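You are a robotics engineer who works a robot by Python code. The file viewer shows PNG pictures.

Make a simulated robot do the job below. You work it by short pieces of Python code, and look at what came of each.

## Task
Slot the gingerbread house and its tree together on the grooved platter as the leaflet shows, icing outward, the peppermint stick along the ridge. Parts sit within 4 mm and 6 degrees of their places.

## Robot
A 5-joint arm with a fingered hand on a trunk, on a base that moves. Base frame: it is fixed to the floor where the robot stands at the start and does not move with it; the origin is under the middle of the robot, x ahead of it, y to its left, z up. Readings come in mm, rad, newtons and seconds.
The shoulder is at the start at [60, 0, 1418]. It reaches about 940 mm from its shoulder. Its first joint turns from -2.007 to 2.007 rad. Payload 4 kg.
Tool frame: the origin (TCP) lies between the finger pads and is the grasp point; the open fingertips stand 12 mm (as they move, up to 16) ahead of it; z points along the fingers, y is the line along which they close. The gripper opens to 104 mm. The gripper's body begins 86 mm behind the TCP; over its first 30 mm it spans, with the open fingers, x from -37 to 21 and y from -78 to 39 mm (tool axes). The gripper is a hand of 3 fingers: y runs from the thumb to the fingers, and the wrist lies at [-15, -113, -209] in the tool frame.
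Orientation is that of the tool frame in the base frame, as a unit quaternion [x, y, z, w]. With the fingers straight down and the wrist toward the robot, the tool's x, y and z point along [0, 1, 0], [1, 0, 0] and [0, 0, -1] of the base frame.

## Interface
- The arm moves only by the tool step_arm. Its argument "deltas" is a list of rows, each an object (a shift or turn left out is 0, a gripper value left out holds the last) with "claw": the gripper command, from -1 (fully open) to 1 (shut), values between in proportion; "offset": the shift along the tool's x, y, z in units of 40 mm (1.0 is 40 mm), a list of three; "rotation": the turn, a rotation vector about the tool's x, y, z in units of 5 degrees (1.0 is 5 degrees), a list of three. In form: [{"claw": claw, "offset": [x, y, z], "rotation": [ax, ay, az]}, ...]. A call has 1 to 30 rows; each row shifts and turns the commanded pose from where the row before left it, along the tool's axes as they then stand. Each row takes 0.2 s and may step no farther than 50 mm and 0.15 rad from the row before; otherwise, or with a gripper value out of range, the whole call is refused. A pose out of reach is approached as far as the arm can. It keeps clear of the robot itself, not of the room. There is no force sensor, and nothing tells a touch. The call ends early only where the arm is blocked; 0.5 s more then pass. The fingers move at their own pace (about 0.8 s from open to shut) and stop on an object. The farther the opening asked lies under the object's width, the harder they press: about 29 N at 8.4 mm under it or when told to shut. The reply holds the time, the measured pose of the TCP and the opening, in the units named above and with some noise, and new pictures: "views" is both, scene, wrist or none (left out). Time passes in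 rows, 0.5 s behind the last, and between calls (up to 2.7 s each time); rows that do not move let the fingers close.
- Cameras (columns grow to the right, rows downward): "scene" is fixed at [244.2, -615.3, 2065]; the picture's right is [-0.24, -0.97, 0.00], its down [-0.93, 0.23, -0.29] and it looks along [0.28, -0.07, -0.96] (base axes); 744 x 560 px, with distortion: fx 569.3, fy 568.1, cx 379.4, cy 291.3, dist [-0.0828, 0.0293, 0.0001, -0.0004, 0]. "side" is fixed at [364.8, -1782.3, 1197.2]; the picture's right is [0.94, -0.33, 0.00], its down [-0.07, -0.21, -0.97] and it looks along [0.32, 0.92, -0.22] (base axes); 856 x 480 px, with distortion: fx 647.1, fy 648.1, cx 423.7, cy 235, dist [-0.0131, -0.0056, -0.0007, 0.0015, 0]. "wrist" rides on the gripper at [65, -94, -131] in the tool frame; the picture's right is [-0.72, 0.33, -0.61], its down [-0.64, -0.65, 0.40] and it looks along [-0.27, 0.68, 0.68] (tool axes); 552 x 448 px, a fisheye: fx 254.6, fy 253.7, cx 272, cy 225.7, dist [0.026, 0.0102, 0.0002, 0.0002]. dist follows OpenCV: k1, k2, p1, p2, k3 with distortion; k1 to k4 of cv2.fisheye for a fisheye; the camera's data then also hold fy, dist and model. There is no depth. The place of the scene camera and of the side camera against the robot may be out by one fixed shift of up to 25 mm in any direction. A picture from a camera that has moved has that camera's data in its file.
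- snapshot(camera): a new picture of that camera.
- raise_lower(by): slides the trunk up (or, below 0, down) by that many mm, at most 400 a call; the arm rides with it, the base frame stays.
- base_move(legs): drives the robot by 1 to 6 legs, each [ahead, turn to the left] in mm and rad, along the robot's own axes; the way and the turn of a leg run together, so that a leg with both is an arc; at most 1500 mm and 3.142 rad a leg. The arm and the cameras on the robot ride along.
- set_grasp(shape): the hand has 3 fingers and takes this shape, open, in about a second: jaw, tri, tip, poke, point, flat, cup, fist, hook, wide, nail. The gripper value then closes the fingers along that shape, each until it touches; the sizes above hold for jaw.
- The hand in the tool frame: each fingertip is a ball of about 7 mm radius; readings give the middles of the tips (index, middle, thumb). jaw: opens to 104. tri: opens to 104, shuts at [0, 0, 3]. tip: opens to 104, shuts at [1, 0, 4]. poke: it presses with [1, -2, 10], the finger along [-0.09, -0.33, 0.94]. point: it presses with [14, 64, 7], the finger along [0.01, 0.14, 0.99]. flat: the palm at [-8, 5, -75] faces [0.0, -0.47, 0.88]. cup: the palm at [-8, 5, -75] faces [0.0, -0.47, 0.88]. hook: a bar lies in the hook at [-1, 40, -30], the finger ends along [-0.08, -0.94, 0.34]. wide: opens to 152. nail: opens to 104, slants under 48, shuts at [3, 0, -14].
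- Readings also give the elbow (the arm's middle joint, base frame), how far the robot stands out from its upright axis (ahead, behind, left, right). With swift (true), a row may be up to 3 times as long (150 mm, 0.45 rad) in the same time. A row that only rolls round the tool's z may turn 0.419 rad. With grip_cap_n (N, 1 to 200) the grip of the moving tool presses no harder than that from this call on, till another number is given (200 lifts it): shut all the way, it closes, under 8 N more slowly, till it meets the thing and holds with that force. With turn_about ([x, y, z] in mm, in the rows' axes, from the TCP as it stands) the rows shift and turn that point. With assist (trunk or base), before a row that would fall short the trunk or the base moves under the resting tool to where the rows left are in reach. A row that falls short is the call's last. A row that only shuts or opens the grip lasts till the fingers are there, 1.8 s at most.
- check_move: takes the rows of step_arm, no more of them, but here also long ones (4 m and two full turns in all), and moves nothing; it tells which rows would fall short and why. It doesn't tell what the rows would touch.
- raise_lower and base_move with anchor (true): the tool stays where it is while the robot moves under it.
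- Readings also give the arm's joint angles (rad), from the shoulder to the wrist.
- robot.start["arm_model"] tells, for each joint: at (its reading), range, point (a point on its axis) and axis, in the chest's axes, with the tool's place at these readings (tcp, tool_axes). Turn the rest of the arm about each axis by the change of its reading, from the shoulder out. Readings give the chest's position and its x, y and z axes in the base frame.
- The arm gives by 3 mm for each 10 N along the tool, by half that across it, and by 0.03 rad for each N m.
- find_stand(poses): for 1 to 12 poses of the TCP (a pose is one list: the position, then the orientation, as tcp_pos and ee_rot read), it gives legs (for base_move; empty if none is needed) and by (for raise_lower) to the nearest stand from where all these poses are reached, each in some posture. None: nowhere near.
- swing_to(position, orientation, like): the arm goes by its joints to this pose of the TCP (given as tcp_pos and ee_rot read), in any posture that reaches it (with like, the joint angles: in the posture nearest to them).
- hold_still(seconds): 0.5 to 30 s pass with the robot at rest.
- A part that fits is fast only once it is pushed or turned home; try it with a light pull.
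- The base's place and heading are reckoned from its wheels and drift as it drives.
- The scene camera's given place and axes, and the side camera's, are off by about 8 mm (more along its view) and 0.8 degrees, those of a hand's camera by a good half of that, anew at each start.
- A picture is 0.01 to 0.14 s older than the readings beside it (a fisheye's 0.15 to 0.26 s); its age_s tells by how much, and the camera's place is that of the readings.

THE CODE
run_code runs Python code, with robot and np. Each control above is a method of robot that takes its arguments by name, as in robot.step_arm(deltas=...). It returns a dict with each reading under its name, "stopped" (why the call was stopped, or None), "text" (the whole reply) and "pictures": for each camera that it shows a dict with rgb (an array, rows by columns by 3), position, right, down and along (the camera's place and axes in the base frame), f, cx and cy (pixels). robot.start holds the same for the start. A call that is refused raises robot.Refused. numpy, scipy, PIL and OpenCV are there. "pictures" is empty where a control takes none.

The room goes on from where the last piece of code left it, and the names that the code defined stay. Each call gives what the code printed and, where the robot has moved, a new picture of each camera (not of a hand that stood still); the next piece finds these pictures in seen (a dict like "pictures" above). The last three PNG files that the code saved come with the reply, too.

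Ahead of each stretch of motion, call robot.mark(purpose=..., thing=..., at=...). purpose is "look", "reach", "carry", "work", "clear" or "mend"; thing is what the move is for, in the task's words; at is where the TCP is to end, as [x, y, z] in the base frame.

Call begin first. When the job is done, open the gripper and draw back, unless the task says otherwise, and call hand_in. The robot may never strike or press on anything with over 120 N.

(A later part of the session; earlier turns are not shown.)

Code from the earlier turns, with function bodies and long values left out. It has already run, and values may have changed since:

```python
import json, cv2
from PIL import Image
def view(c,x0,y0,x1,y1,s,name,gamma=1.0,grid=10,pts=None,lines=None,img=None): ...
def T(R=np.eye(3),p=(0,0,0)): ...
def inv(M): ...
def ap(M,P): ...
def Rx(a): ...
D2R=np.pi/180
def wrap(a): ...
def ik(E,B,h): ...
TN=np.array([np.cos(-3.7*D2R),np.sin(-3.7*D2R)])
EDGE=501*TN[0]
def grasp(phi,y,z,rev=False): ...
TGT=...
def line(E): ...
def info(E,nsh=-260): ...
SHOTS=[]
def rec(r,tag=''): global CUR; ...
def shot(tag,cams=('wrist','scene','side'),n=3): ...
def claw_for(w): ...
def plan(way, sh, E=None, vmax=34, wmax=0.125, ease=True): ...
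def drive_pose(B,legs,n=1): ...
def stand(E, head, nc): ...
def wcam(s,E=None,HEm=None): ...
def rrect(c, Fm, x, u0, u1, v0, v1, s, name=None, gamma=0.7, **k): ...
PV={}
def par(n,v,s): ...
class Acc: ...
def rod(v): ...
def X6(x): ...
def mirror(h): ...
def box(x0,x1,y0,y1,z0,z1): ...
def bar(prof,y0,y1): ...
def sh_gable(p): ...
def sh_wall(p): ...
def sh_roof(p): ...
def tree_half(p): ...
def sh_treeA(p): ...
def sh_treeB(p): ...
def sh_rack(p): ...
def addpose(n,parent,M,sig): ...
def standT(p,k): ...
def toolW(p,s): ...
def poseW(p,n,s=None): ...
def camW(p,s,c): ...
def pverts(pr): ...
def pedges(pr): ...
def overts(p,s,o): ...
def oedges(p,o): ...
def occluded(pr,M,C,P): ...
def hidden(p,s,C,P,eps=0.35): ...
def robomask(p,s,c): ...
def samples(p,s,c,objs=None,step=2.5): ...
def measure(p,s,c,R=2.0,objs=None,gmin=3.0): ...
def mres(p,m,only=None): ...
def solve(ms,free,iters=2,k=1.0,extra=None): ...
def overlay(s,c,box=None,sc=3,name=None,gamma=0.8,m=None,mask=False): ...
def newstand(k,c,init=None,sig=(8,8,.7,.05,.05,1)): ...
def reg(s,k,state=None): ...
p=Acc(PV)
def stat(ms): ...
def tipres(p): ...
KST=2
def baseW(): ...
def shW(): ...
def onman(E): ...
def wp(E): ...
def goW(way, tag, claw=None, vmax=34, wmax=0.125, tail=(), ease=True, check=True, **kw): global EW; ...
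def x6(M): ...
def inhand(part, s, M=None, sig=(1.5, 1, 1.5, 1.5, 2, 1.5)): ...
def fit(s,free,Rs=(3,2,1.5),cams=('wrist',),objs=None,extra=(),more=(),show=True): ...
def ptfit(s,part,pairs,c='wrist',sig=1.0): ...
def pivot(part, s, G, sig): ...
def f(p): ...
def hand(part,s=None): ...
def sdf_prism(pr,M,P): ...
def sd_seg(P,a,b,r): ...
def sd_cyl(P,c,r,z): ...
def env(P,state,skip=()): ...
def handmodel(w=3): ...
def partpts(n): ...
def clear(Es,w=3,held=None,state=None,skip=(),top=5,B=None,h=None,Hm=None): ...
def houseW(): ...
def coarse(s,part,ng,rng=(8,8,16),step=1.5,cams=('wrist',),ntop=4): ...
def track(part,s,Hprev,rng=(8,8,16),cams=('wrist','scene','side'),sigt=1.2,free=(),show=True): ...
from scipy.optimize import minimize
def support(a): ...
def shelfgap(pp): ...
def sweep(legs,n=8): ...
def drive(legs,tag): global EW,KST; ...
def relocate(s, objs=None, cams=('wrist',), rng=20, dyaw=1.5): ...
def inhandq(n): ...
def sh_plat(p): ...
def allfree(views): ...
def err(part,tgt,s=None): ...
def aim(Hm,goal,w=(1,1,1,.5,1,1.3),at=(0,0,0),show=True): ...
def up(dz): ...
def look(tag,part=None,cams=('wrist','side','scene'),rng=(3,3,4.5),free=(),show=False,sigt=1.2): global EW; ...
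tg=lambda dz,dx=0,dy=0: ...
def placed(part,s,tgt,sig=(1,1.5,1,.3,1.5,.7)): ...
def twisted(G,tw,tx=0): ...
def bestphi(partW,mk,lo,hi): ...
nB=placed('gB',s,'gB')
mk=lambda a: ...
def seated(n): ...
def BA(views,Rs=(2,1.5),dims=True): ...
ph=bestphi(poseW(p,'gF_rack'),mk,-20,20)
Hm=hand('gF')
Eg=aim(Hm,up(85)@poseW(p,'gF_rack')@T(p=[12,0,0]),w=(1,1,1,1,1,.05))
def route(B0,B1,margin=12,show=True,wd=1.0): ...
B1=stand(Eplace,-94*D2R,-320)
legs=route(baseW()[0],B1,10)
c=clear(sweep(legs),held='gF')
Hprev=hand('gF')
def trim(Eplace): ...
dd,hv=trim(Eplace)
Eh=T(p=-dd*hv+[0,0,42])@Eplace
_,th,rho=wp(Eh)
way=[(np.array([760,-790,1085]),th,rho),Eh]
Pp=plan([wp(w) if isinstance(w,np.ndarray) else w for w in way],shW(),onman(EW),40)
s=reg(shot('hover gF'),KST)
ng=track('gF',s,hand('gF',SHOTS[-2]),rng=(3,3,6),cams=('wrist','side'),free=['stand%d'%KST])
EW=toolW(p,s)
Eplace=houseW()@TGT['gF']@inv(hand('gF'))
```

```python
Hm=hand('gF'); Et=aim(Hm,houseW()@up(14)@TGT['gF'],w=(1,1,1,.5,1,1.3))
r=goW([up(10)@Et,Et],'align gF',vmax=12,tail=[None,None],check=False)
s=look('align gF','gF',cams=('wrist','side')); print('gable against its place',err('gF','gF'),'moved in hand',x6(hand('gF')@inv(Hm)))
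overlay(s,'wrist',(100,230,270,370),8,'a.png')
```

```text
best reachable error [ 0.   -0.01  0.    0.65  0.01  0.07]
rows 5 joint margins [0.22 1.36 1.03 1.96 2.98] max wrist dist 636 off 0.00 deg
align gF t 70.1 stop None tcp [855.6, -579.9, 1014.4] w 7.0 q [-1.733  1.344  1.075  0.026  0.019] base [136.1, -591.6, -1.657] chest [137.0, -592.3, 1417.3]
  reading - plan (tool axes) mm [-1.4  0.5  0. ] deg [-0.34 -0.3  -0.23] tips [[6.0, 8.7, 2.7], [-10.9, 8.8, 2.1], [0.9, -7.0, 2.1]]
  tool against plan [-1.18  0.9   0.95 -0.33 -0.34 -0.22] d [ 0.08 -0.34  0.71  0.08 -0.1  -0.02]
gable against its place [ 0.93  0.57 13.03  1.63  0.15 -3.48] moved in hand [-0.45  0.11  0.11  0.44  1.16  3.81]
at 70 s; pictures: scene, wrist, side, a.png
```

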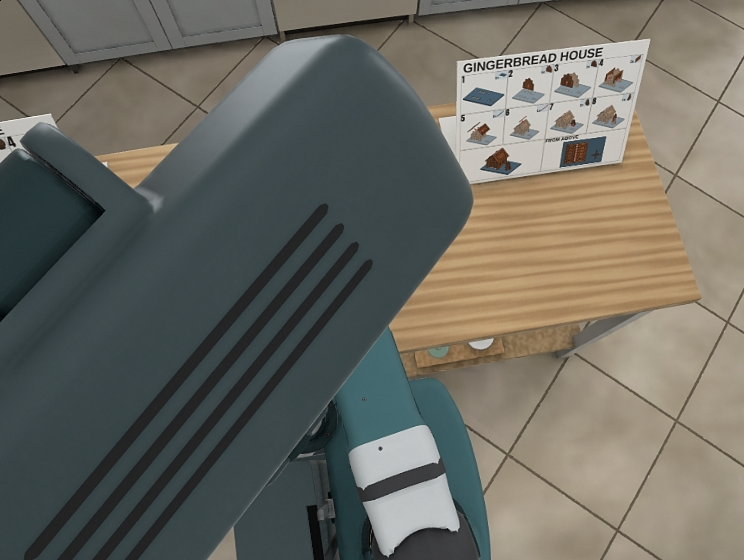

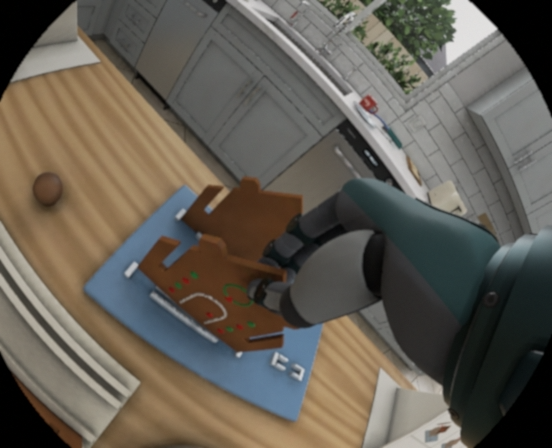

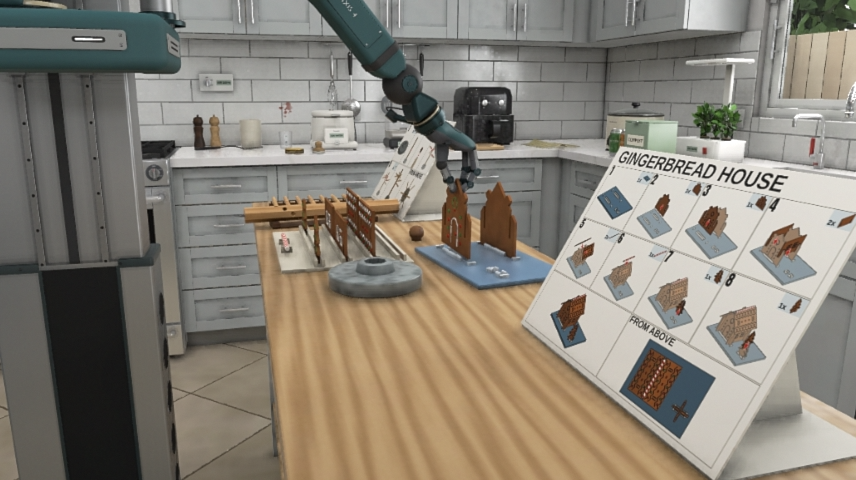

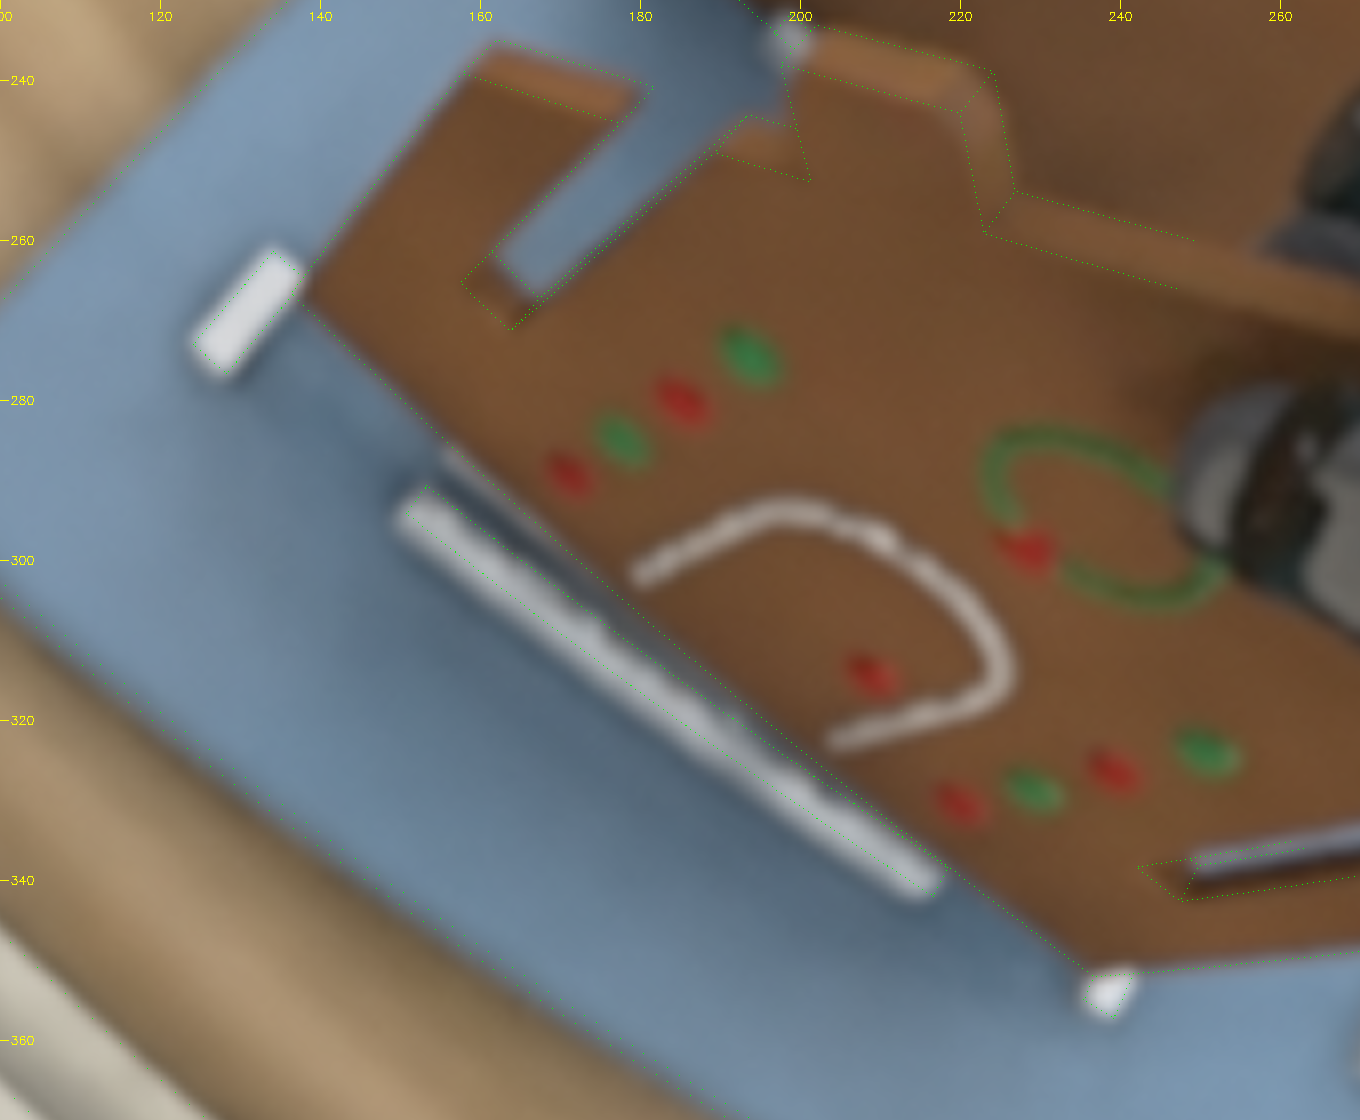

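```python
Hm=hand('gF')
r=goW([],'firm gF',tail=[1,1,None,None,None],grip_cap_n=200)
s=look('firm gF','gF',cams=('wrist','side'),rng=(6,4.5,12)); print('gable against its place',err('gF','gF'),'vs untwisted grasp',x6(hand('gF')@grasp(ph,0,130)))
r=rec(robot.hold_still(seconds=1.5),'hold'); print(r['fingertips'])
s=look('firm gF','gF',cams=('wrist','side'),rng=(3,3,6)); print('gable against its place',err('gF','gF'),'vs untwisted grasp',x6(hand('gF')@grasp(ph,0,130)))
```

```text
firm gF t 71.2 stop None tcp [856.0, -580.0, 1013.9] w 5.5 q [-1.733  1.346  1.073  0.026  0.019] base [136.1, -591.6, -1.657] chest [137.0, -592.4, 1417.3]
  reading - plan (tool axes) mm [-0.4 -0.  -0.4] deg [-0.01  0.04 -0.01] tips [[5.7, 7.9, 3.3], [-10.8, 7.4, 1.3], [0.9, -7.0, 2.1]]
  tool against plan [ 0.07  0.36  0.27 -0.05 -0.01 -0.  ] d [ 0.32 -0.3   0.46  0.03 -0.11 -0.02]
gable against its place [-0.36 -3.   12.68  0.05  0.73 -2.76] vs untwisted grasp [ 0.26  0.8   0.47  3.59 -1.08  3.91]
hold t 72.7 stop None tcp [856.0, -580.0, 1013.9] w 5.5 q [-1.733  1.346  1.073  0.026  0.019] base [136.1, -591.6, -1.657] chest [137.0, -592.4, 1417.3]
[[5.7, 7.9, 3.3], [-10.8, 7.4, 1.3], [0.9, -7.0, 2.1]]
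  tool against plan [ 0.02  0.02 -0.05  0.02  0.01  0.01] d [ 0.34 -0.28  0.41  0.05 -0.1  -0.01]
gable against its place [-0.4  -2.97 12.68  0.06  0.76 -2.78] vs untwisted grasp [ 0.24  0.82  0.52  3.6  -1.07  3.92]
at 73 s; pictures: scene, wrist, side
```

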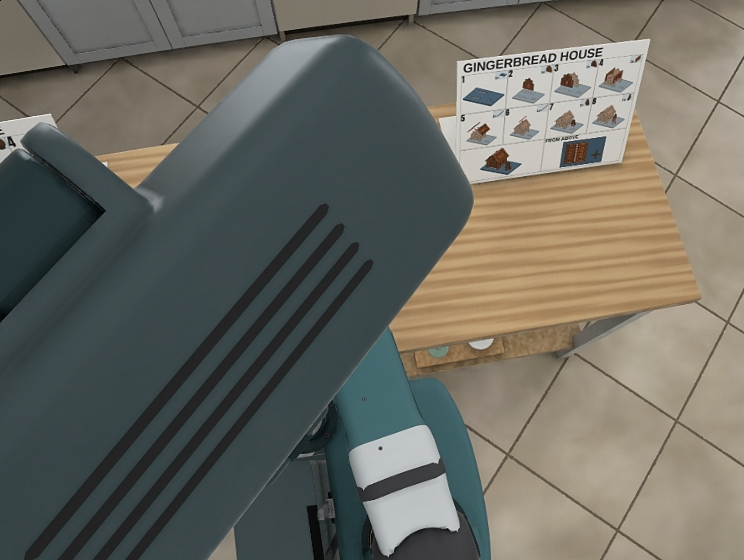

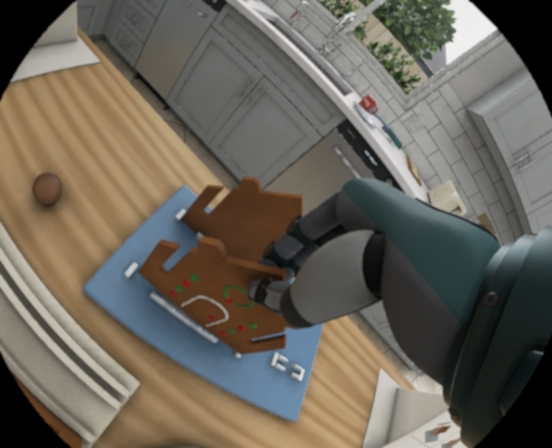

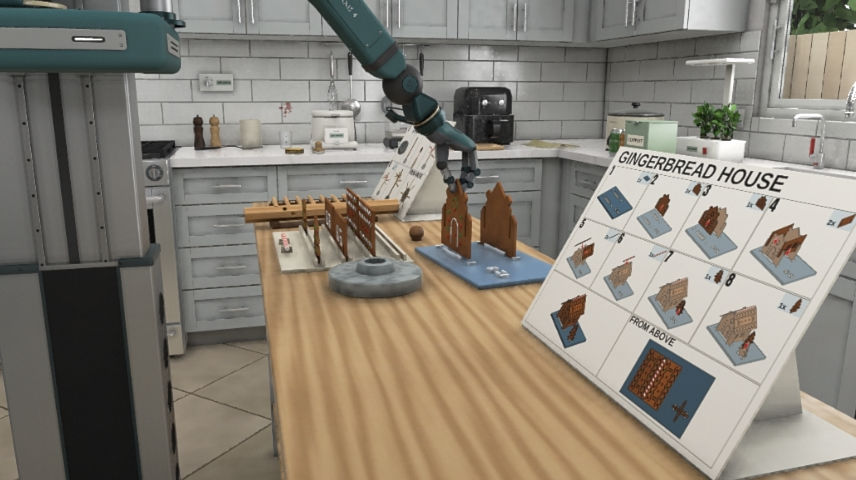

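```python
Hm=hand('gF'); Et=aim(Hm,houseW()@up(12.5)@TGT['gF'],w=(1,1,1,.6,1,1.3))
r=goW([Et],'align gF',vmax=3,wmax=0.02,tail=[None,None],check=False)
s=look('align gF','gF',cams=('wrist','side')); e=err('gF','gF'); print('gable against its place',e,'moved in hand',x6(hand('gF')@inv(Hm)))
if abs(e[5])<0.9 and abs(e[0])<2:
    Hm=hand('gF'); tg=lambda dz:aim(Hm,houseW()@TGT['gF']@up(dz),w=(1,1,1,.6,1,1.3))
    r=goW([tg(11),tg(6)],'enter gF',vmax=3,wmax=0.02,tail=[None,None],check=False)
    s=look('enter gF','gF',cams=('wrist','side')); print('gable against its place',err('gF','gF'),'moved in hand',x6(hand('gF')@inv(Hm)))
overlay(s,'wrist',(100,230,270,370),8,'a.png')
```

```text
best reachable error [-0.    0.03 -0.   -1.42 -0.02 -0.21]
rows 4 joint margins [0.21 1.36 1.03 1.98 2.98] max wrist dist 636 off 0.00 deg
align gF t 74.0 stop None tcp [855.1, -574.9, 1013.4] w 5.5 q [-1.742  1.339  1.091  0.002 -0.017] base [136.1, -591.6, -1.657] chest [137.1, -592.4, 1417.3]
  reading - plan (tool axes) mm [-1.7  0.2 -0.2] deg [-0.15  0.38  0.49] tips [[5.7, 7.9, 3.3], [-10.8, 7.4, 1.3], [0.9, -7.0, 2.1]]
  tool against plan [-0.55 -0.07 -0.43 -0.14  0.08  0.41] d [ 0.55 -0.55 -0.27 -0.07 -0.23 -0.07]
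gable against its place [-2.03  0.62  9.66 -0.61  2.04 -0.77] moved in hand [-0.82  2.47  3.47  2.15  0.81  0.19]
at 74 s; pictures: scene, wrist, side, a.png
```

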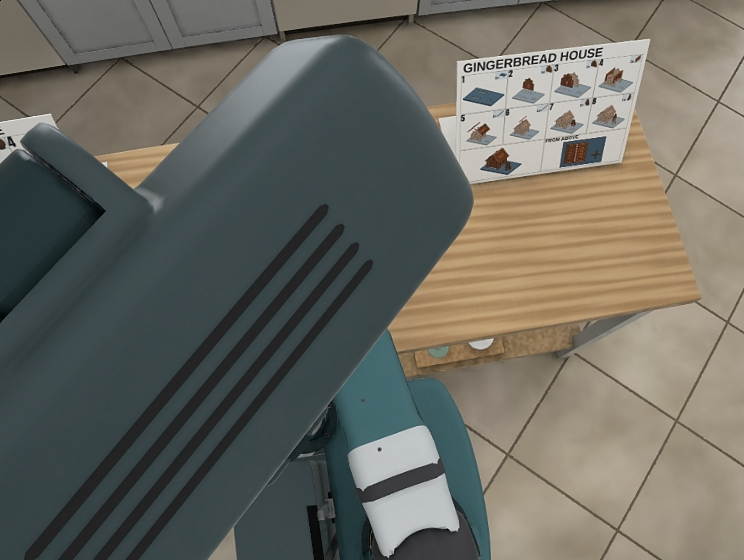

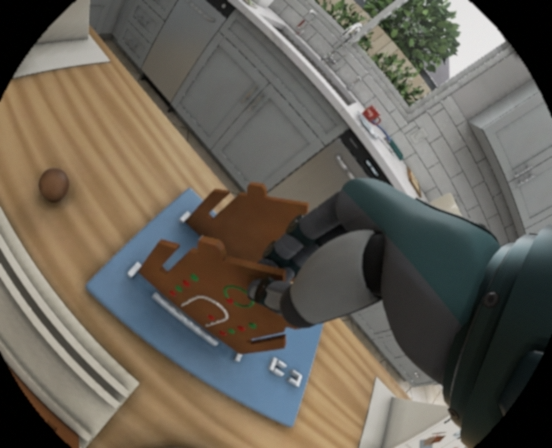

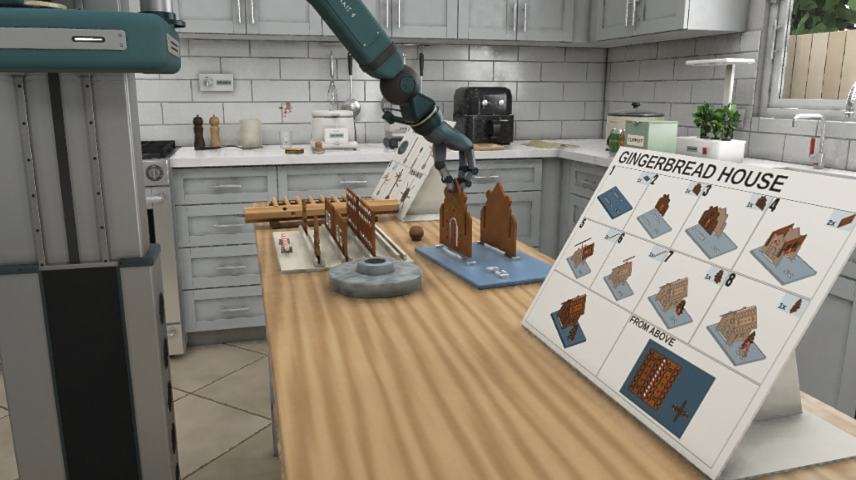

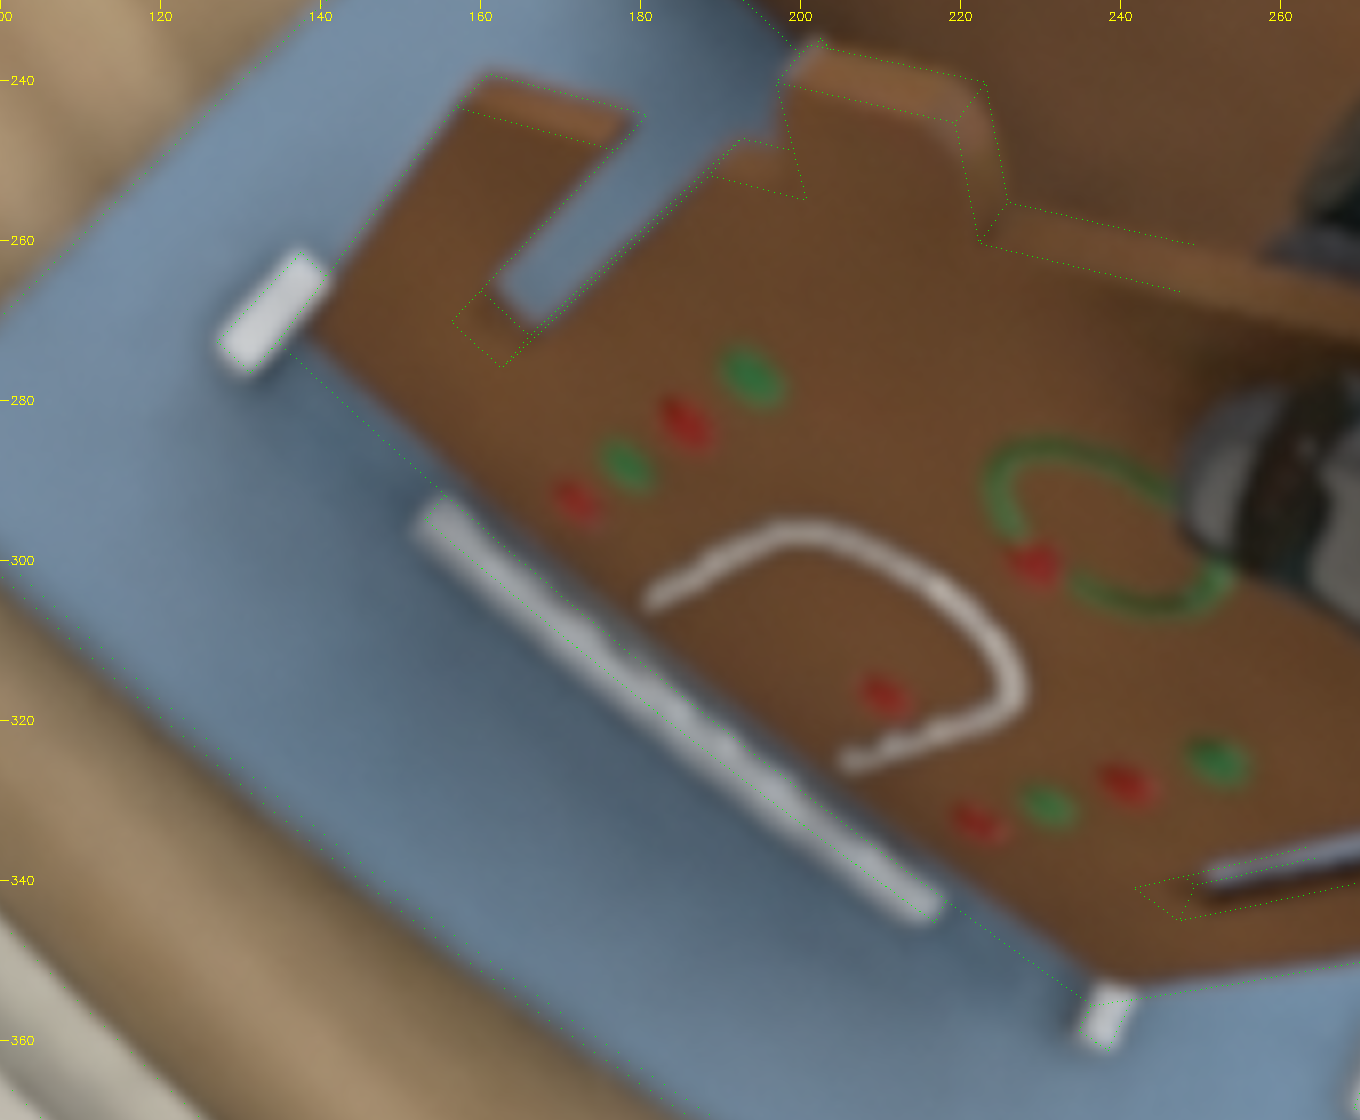

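```python
mm=open('measure.py').read()
mm=mm.replace("sil=~(onobj(.15)&onobj(-.15));","op,om=onobj(.15),onobj(-.15); sil=~(op&om);")
mm=mm.replace("    sc=np.where(allow,","""    isg=np.array([o not in('plat','rack','stick') for o in names])[A[:,0].astype(int)]&(op!=om)
    pg=(np.maximum(prof,1e-3))**(1/GAM); ratio=pg[...,0]/pg[...,2]; k0=np.arange(len(d2))+2; sh_=7 if c=='wrist' else 5
    inside=np.where(op[:,None],ratio[:,np.clip(k0+sh_,0,len(ds)-1)],ratio[:,np.clip(k0-sh_,0,len(ds)-1)])
    allow&=~isg[:,None]|(inside>BROWN[c])
    sc=np.where(allow,""").replace("ds=np.arange(-R-1,R+1.01,0.25)","ds=np.arange(-R-2,R+2.01,0.25)")
BROWN=dict(wrist=1.72,scene=1.7,side=1.6); exec(mm); open('measure.py','w').write(mm)
def track(part,s,Hprev,rng=(8,8,16),cams=('wrist','scene','side'),sigt=1.0,free=(),show=True):
    ng=pivot(part,s,inv(Hprev),[sigt,sigt,sigt,8,8,12]); g,sc=coarse(s,part,ng,rng,ntop=3); best=None
    for a in [np.zeros(3)]+list(g):
        PV[ng][:]=np.r_[0,0,0,a]
        for R in (3,2,1.5): m=measure(p,s,'wrist',R,[part]); solve([m],[ng],1,extra=[])
        m=measure(p,s,'wrist',1.5,[part]); q=np.sum(np.exp(-0.5*(m['off']/0.5)**2)/m['sig'])-2*np.sum((PV[ng][:3]/sigt)**2)
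        if best is None or q>best[0]: best=(q,PV[ng].copy())
    PV[ng][:]=best[1]; ms,sd=fit(s,[ng]+list(free),Rs=(2,1.5),cams=cams,show=show); return ng
ng=track('gF',s,Hm,rng=(3,3,4.5),cams=('wrist','side')); EW=toolW(p,s); e=err('gF','gF'); print('gable against its place',e,'moved in hand',x6(hand('gF')@inv(Hm)))
overlay(s,'wrist',(100,230,270,370),6,'a.png')
```

```text
align gF/wr n946 0.20 | align gF/si n834 0.20
   d_28 [ 0.37 -0.4  -0.44 -0.01 -0.17 -0.06] +- [0.13 0.17 0.12 0.07 0.04 0.02]
   gF_h28_g [0.08 0.04 0.1  0.   0.03 0.03] +- [0.17 0.19 0.28 0.1  0.14 0.09]
gable against its place [ 0.29 -0.15 13.01 -1.21 -0.09 -0.65] moved in hand [0.08 0.04 0.1  0.   0.03 0.03]
at 74 s; pictures: a.png
```

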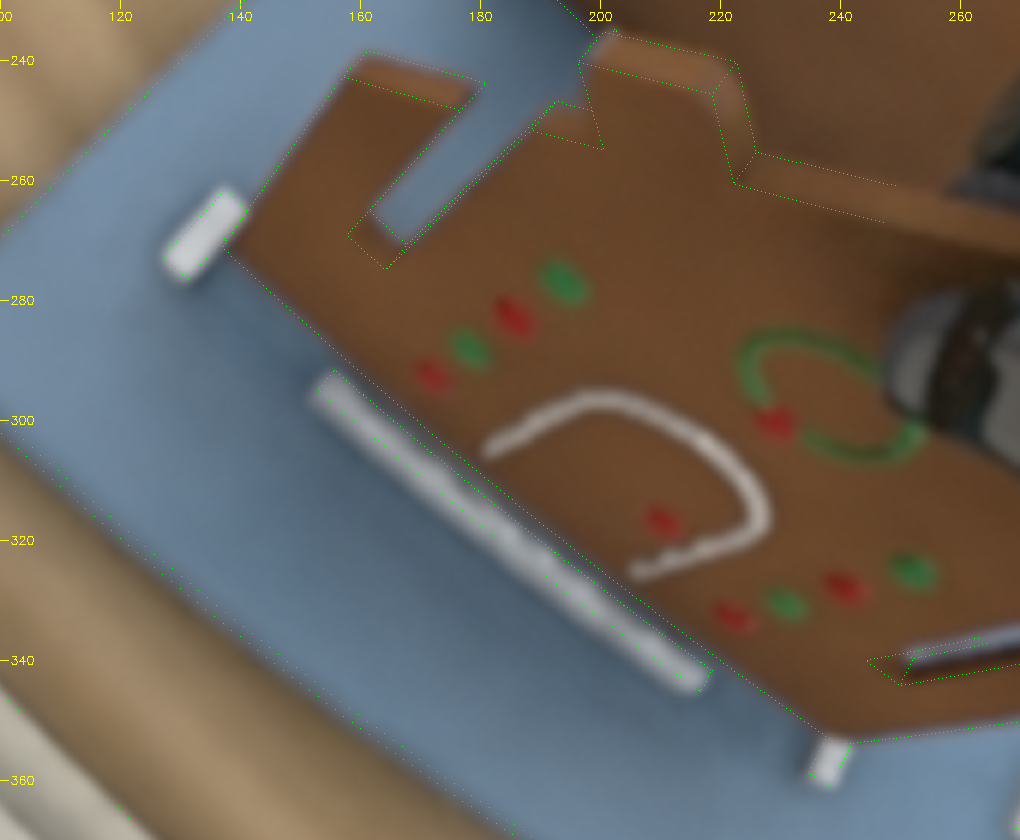

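```python
Hm=hand('gF'); tg=lambda dz:aim(Hm,houseW()@TGT['gF']@up(dz),w=(1,1,1,.9,1,1.3))
r=goW([tg(5.5)],'enter gF',vmax=3,wmax=0.02,tail=[None,None],check=False)
s=look('enter gF','gF',cams=('wrist','side')); e=err('gF','gF'); print('gable against its place',e,'moved in hand',x6(hand('gF')@inv(Hm)))
if e[2]<7 and abs(e[0])<1.2 and abs(e[1])<1.3:
    Hm=hand('gF')
    r=goW([T(p=-houseW()[:3,1]*e[1]*0.7+[0,0,-e[2]-0.5])@EW],'seat gF',vmax=3,tail=[None,None],check=False)
    s=look('seat gF','gF',cams=('wrist','side')); print('gable against its place',err('gF','gF'),'moved in hand',x6(hand('gF')@inv(Hm)))
overlay(s,'wrist',(100,230,270,370),6,'a.png')
```

```text
best reachable error [-0.    0.06 -0.   -1.26 -0.04 -0.43]
rows 4 joint margins [0.21 1.34 1.03 2.   2.98] max wrist dist 636 off 0.00 deg
enter gF t 75.3 stop None tcp [854.7, -573.9, 1006.4] w 5.5 q [-1.744  1.36   1.07   0.002 -0.016] base [136.1, -591.6, -1.657] chest [137.1, -592.4, 1417.3]
  reading - plan (tool axes) mm [-0.3 -0.  -0.2] deg [-0.12  0.27  0.3 ] tips [[5.7, 7.9, 3.3], [-10.8, 7.4, 1.3], [0.9, -7.0, 2.1]]
  tool against plan [ 0.05  0.67 -0.21 -0.08  0.07  0.22] d [ 0.22  0.51 -0.02  0.   -0.22 -0.04]
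gable against its place [ 0.55  0.25  5.46 -1.22  0.03 -0.64] moved in hand [ 0.    0.07  0.29  0.15 -0.04 -0.01]
rows 3 joint margins [0.21 1.33 1.01 2.   2.98] max wrist dist 638 off 0.00 deg
seat gF t 76.4 stop None tcp [854.1, -573.5, 1003.4] w 5.5 q [-1.742  1.372  1.061  0.    -0.023] base [136.1, -591.6, -1.657] chest [136.9, -592.4, 1417.3]
  reading - plan (tool axes) mm [ 0.2 -1.  -3. ] deg [ 0.14 -0.33 -0.32] tips [[5.7, 7.9, 3.3], [-10.8, 7.4, 1.3], [0.9, -7.0, 2.1]]
  tool against plan [-1.06 -0.37 -0.99  0.15 -0.49 -0.43] d [-1.16  0.19  1.01 -0.04 -0.23 -0.18]
gable against its place [ 0.44  0.91  0.78 -0.29 -0.15 -0.5 ] moved in hand [-0.22 -0.16 -0.31 -0.39  1.34  0.37]
at 76 s; pictures: scene, wrist, side, a.png
```

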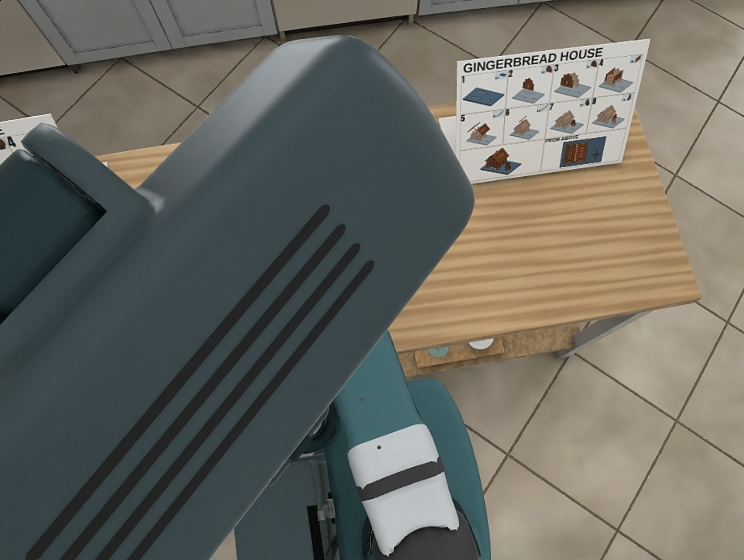

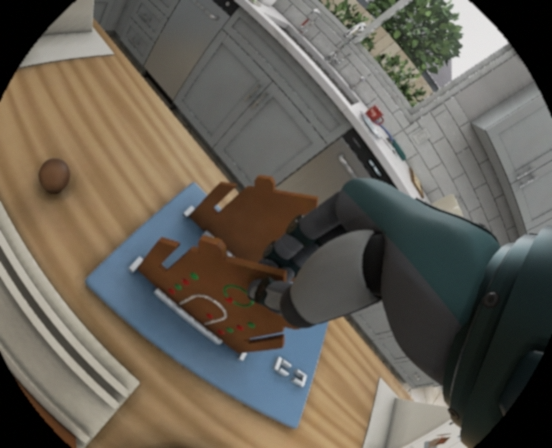

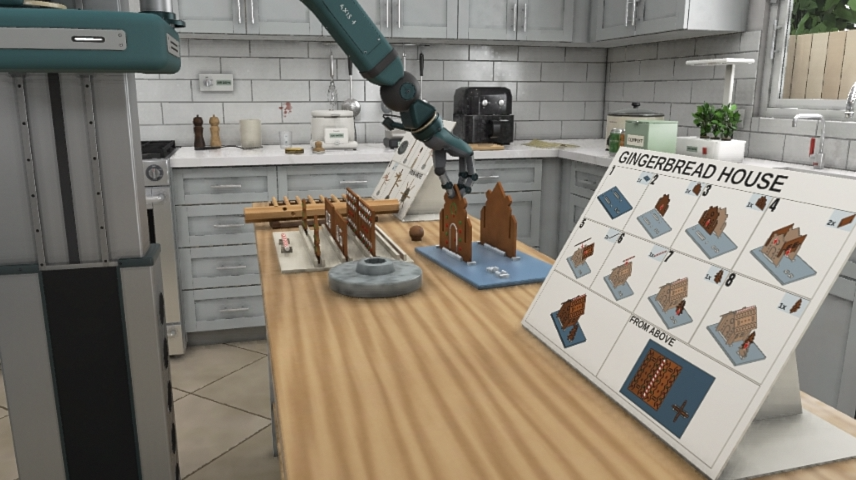

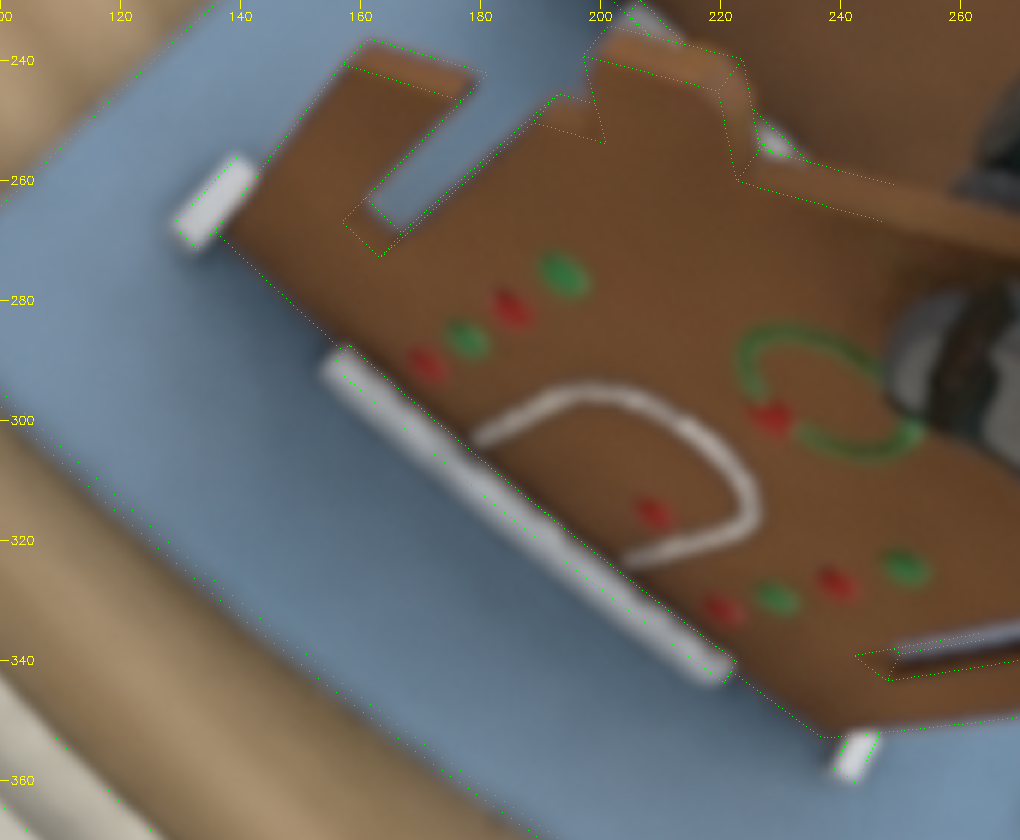

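```python
nF=placed('gF',s,'gF')
robot.mark(purpose='clear',thing='front gable of the gingerbread house',at=(EW[:3,3]+[0,0,60]).tolist())
r=goW([],'open gF',tail=[claw_for(w) for w in (6,10,15,20,24)])
_,th,rho=wp(EW)
r=goW([(EW[:3,3]+[0,0,36],th,rho),(EW[:3,3]+[-30,-10,62],th,rho)],'up gF',vmax=22,claw=claw_for(24),tail=[None,None],check=False)
PV[nF][2]=0; PV[nF][3]=0
s=look('after gF',cams=('wrist','side'),free=[nF,nB],show=True); print('front',err('gF','gF'),'back',err('gB','gB'))
def drawhand(s,c,box,sc,w=3):
    cam=camW(p,s,c); o=view(cam,*box,sc,None,0.8,20); Hp,Hr,Hn=handmodel(w); P=ap(toolW(p,s),Hp); m=np.zeros(o.shape[:2],np.uint8)
    for q,r_ in zip(P,Hr):
        u=(cam.proj(q)-box[:2])*sc; cv2.circle(m,(int(u[0]),int(u[1])),int(r_*cam.f/((q-cam.pos)@cam.R[:,2])*sc),1,-1)
    cs,_=cv2.findContours(m,cv2.RETR_LIST,cv2.CHAIN_APPROX_NONE); cv2.drawContours(o,cs,-1,(255,255,0),1); return o
Image.fromarray(np.hstack([drawhand(SHOTS[23],'side',(170,0,380,220),4),drawhand(SHOTS[3],'side',(70,0,200,170),5.177,46)[:880]])).save('a.png')
Image.fromarray(np.hstack([drawhand(SHOTS[3],'scene',(160,400,340,540),4.5,46),drawhand(SHOTS[8],'scene',(80,90,200,270),3.5,38)])).save('b.png')
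```

```text
open gF t 78.4 stop None tcp [855.0, -573.9, 1000.5] w 24.8 q [-1.742  1.375  1.056  0.002 -0.024] base [136.1, -591.6, -1.657] chest [137.0, -592.3, 1417.3]
  reading - plan (tool axes) mm [0.8 0.  1. ] deg [-0.01  0.31  0.11] tips [[6.4, 18.8, 3.8], [-11.3, 18.5, 2.9], [0.6, -19.1, 3.1]]
rows 5 joint margins [0.21 1.36 1.04 1.96 2.97] max wrist dist 635 off 0.00 deg
up gF t 79.9 stop None tcp [826.3, -583.1, 1062.8] w 24.9 q [-1.733  1.145  1.339 -0.045 -0.021] base [136.1, -591.6, -1.657] chest [137.0, -592.3, 1417.3]
  reading - plan (tool axes) mm [1.1 1.5 0.7] deg [0.31 0.25 0.22] tips [[6.4, 18.8, 3.8], [-11.3, 18.5, 2.9], [0.6, -19.1, 3.1]]
after gF/wr n985 0.20 | after gF/si n849 0.19
   d_31 [ 0.29  0.41 -0.18 -0.05 -0.08 -0.  ] +- [0.2  0.16 0.16 0.06 0.05 0.02]
   gF_p30 [ 0.29  0.69  0.57 -0.11  0.19 -0.54] +- [0.18 0.25 0.27 0.15 0.12 0.11]
   gB_p18 [ 0.67 -0.94  0.    0.   -0.36  0.07] +- [0.33 0.16 0.   0.   0.19 0.15]
  tool against plan [1.53 2.07 0.07 0.27 0.17 0.26] d [ 0.29  0.41 -0.18 -0.05 -0.08 -0.  ]
front [ 0.29  0.69  0.57 -0.11  0.19 -0.54] back [ 0.67 -0.94  0.    0.   -0.36  0.07]
at 80 s; pictures: scene, wrist, side, a.png, b.png
```

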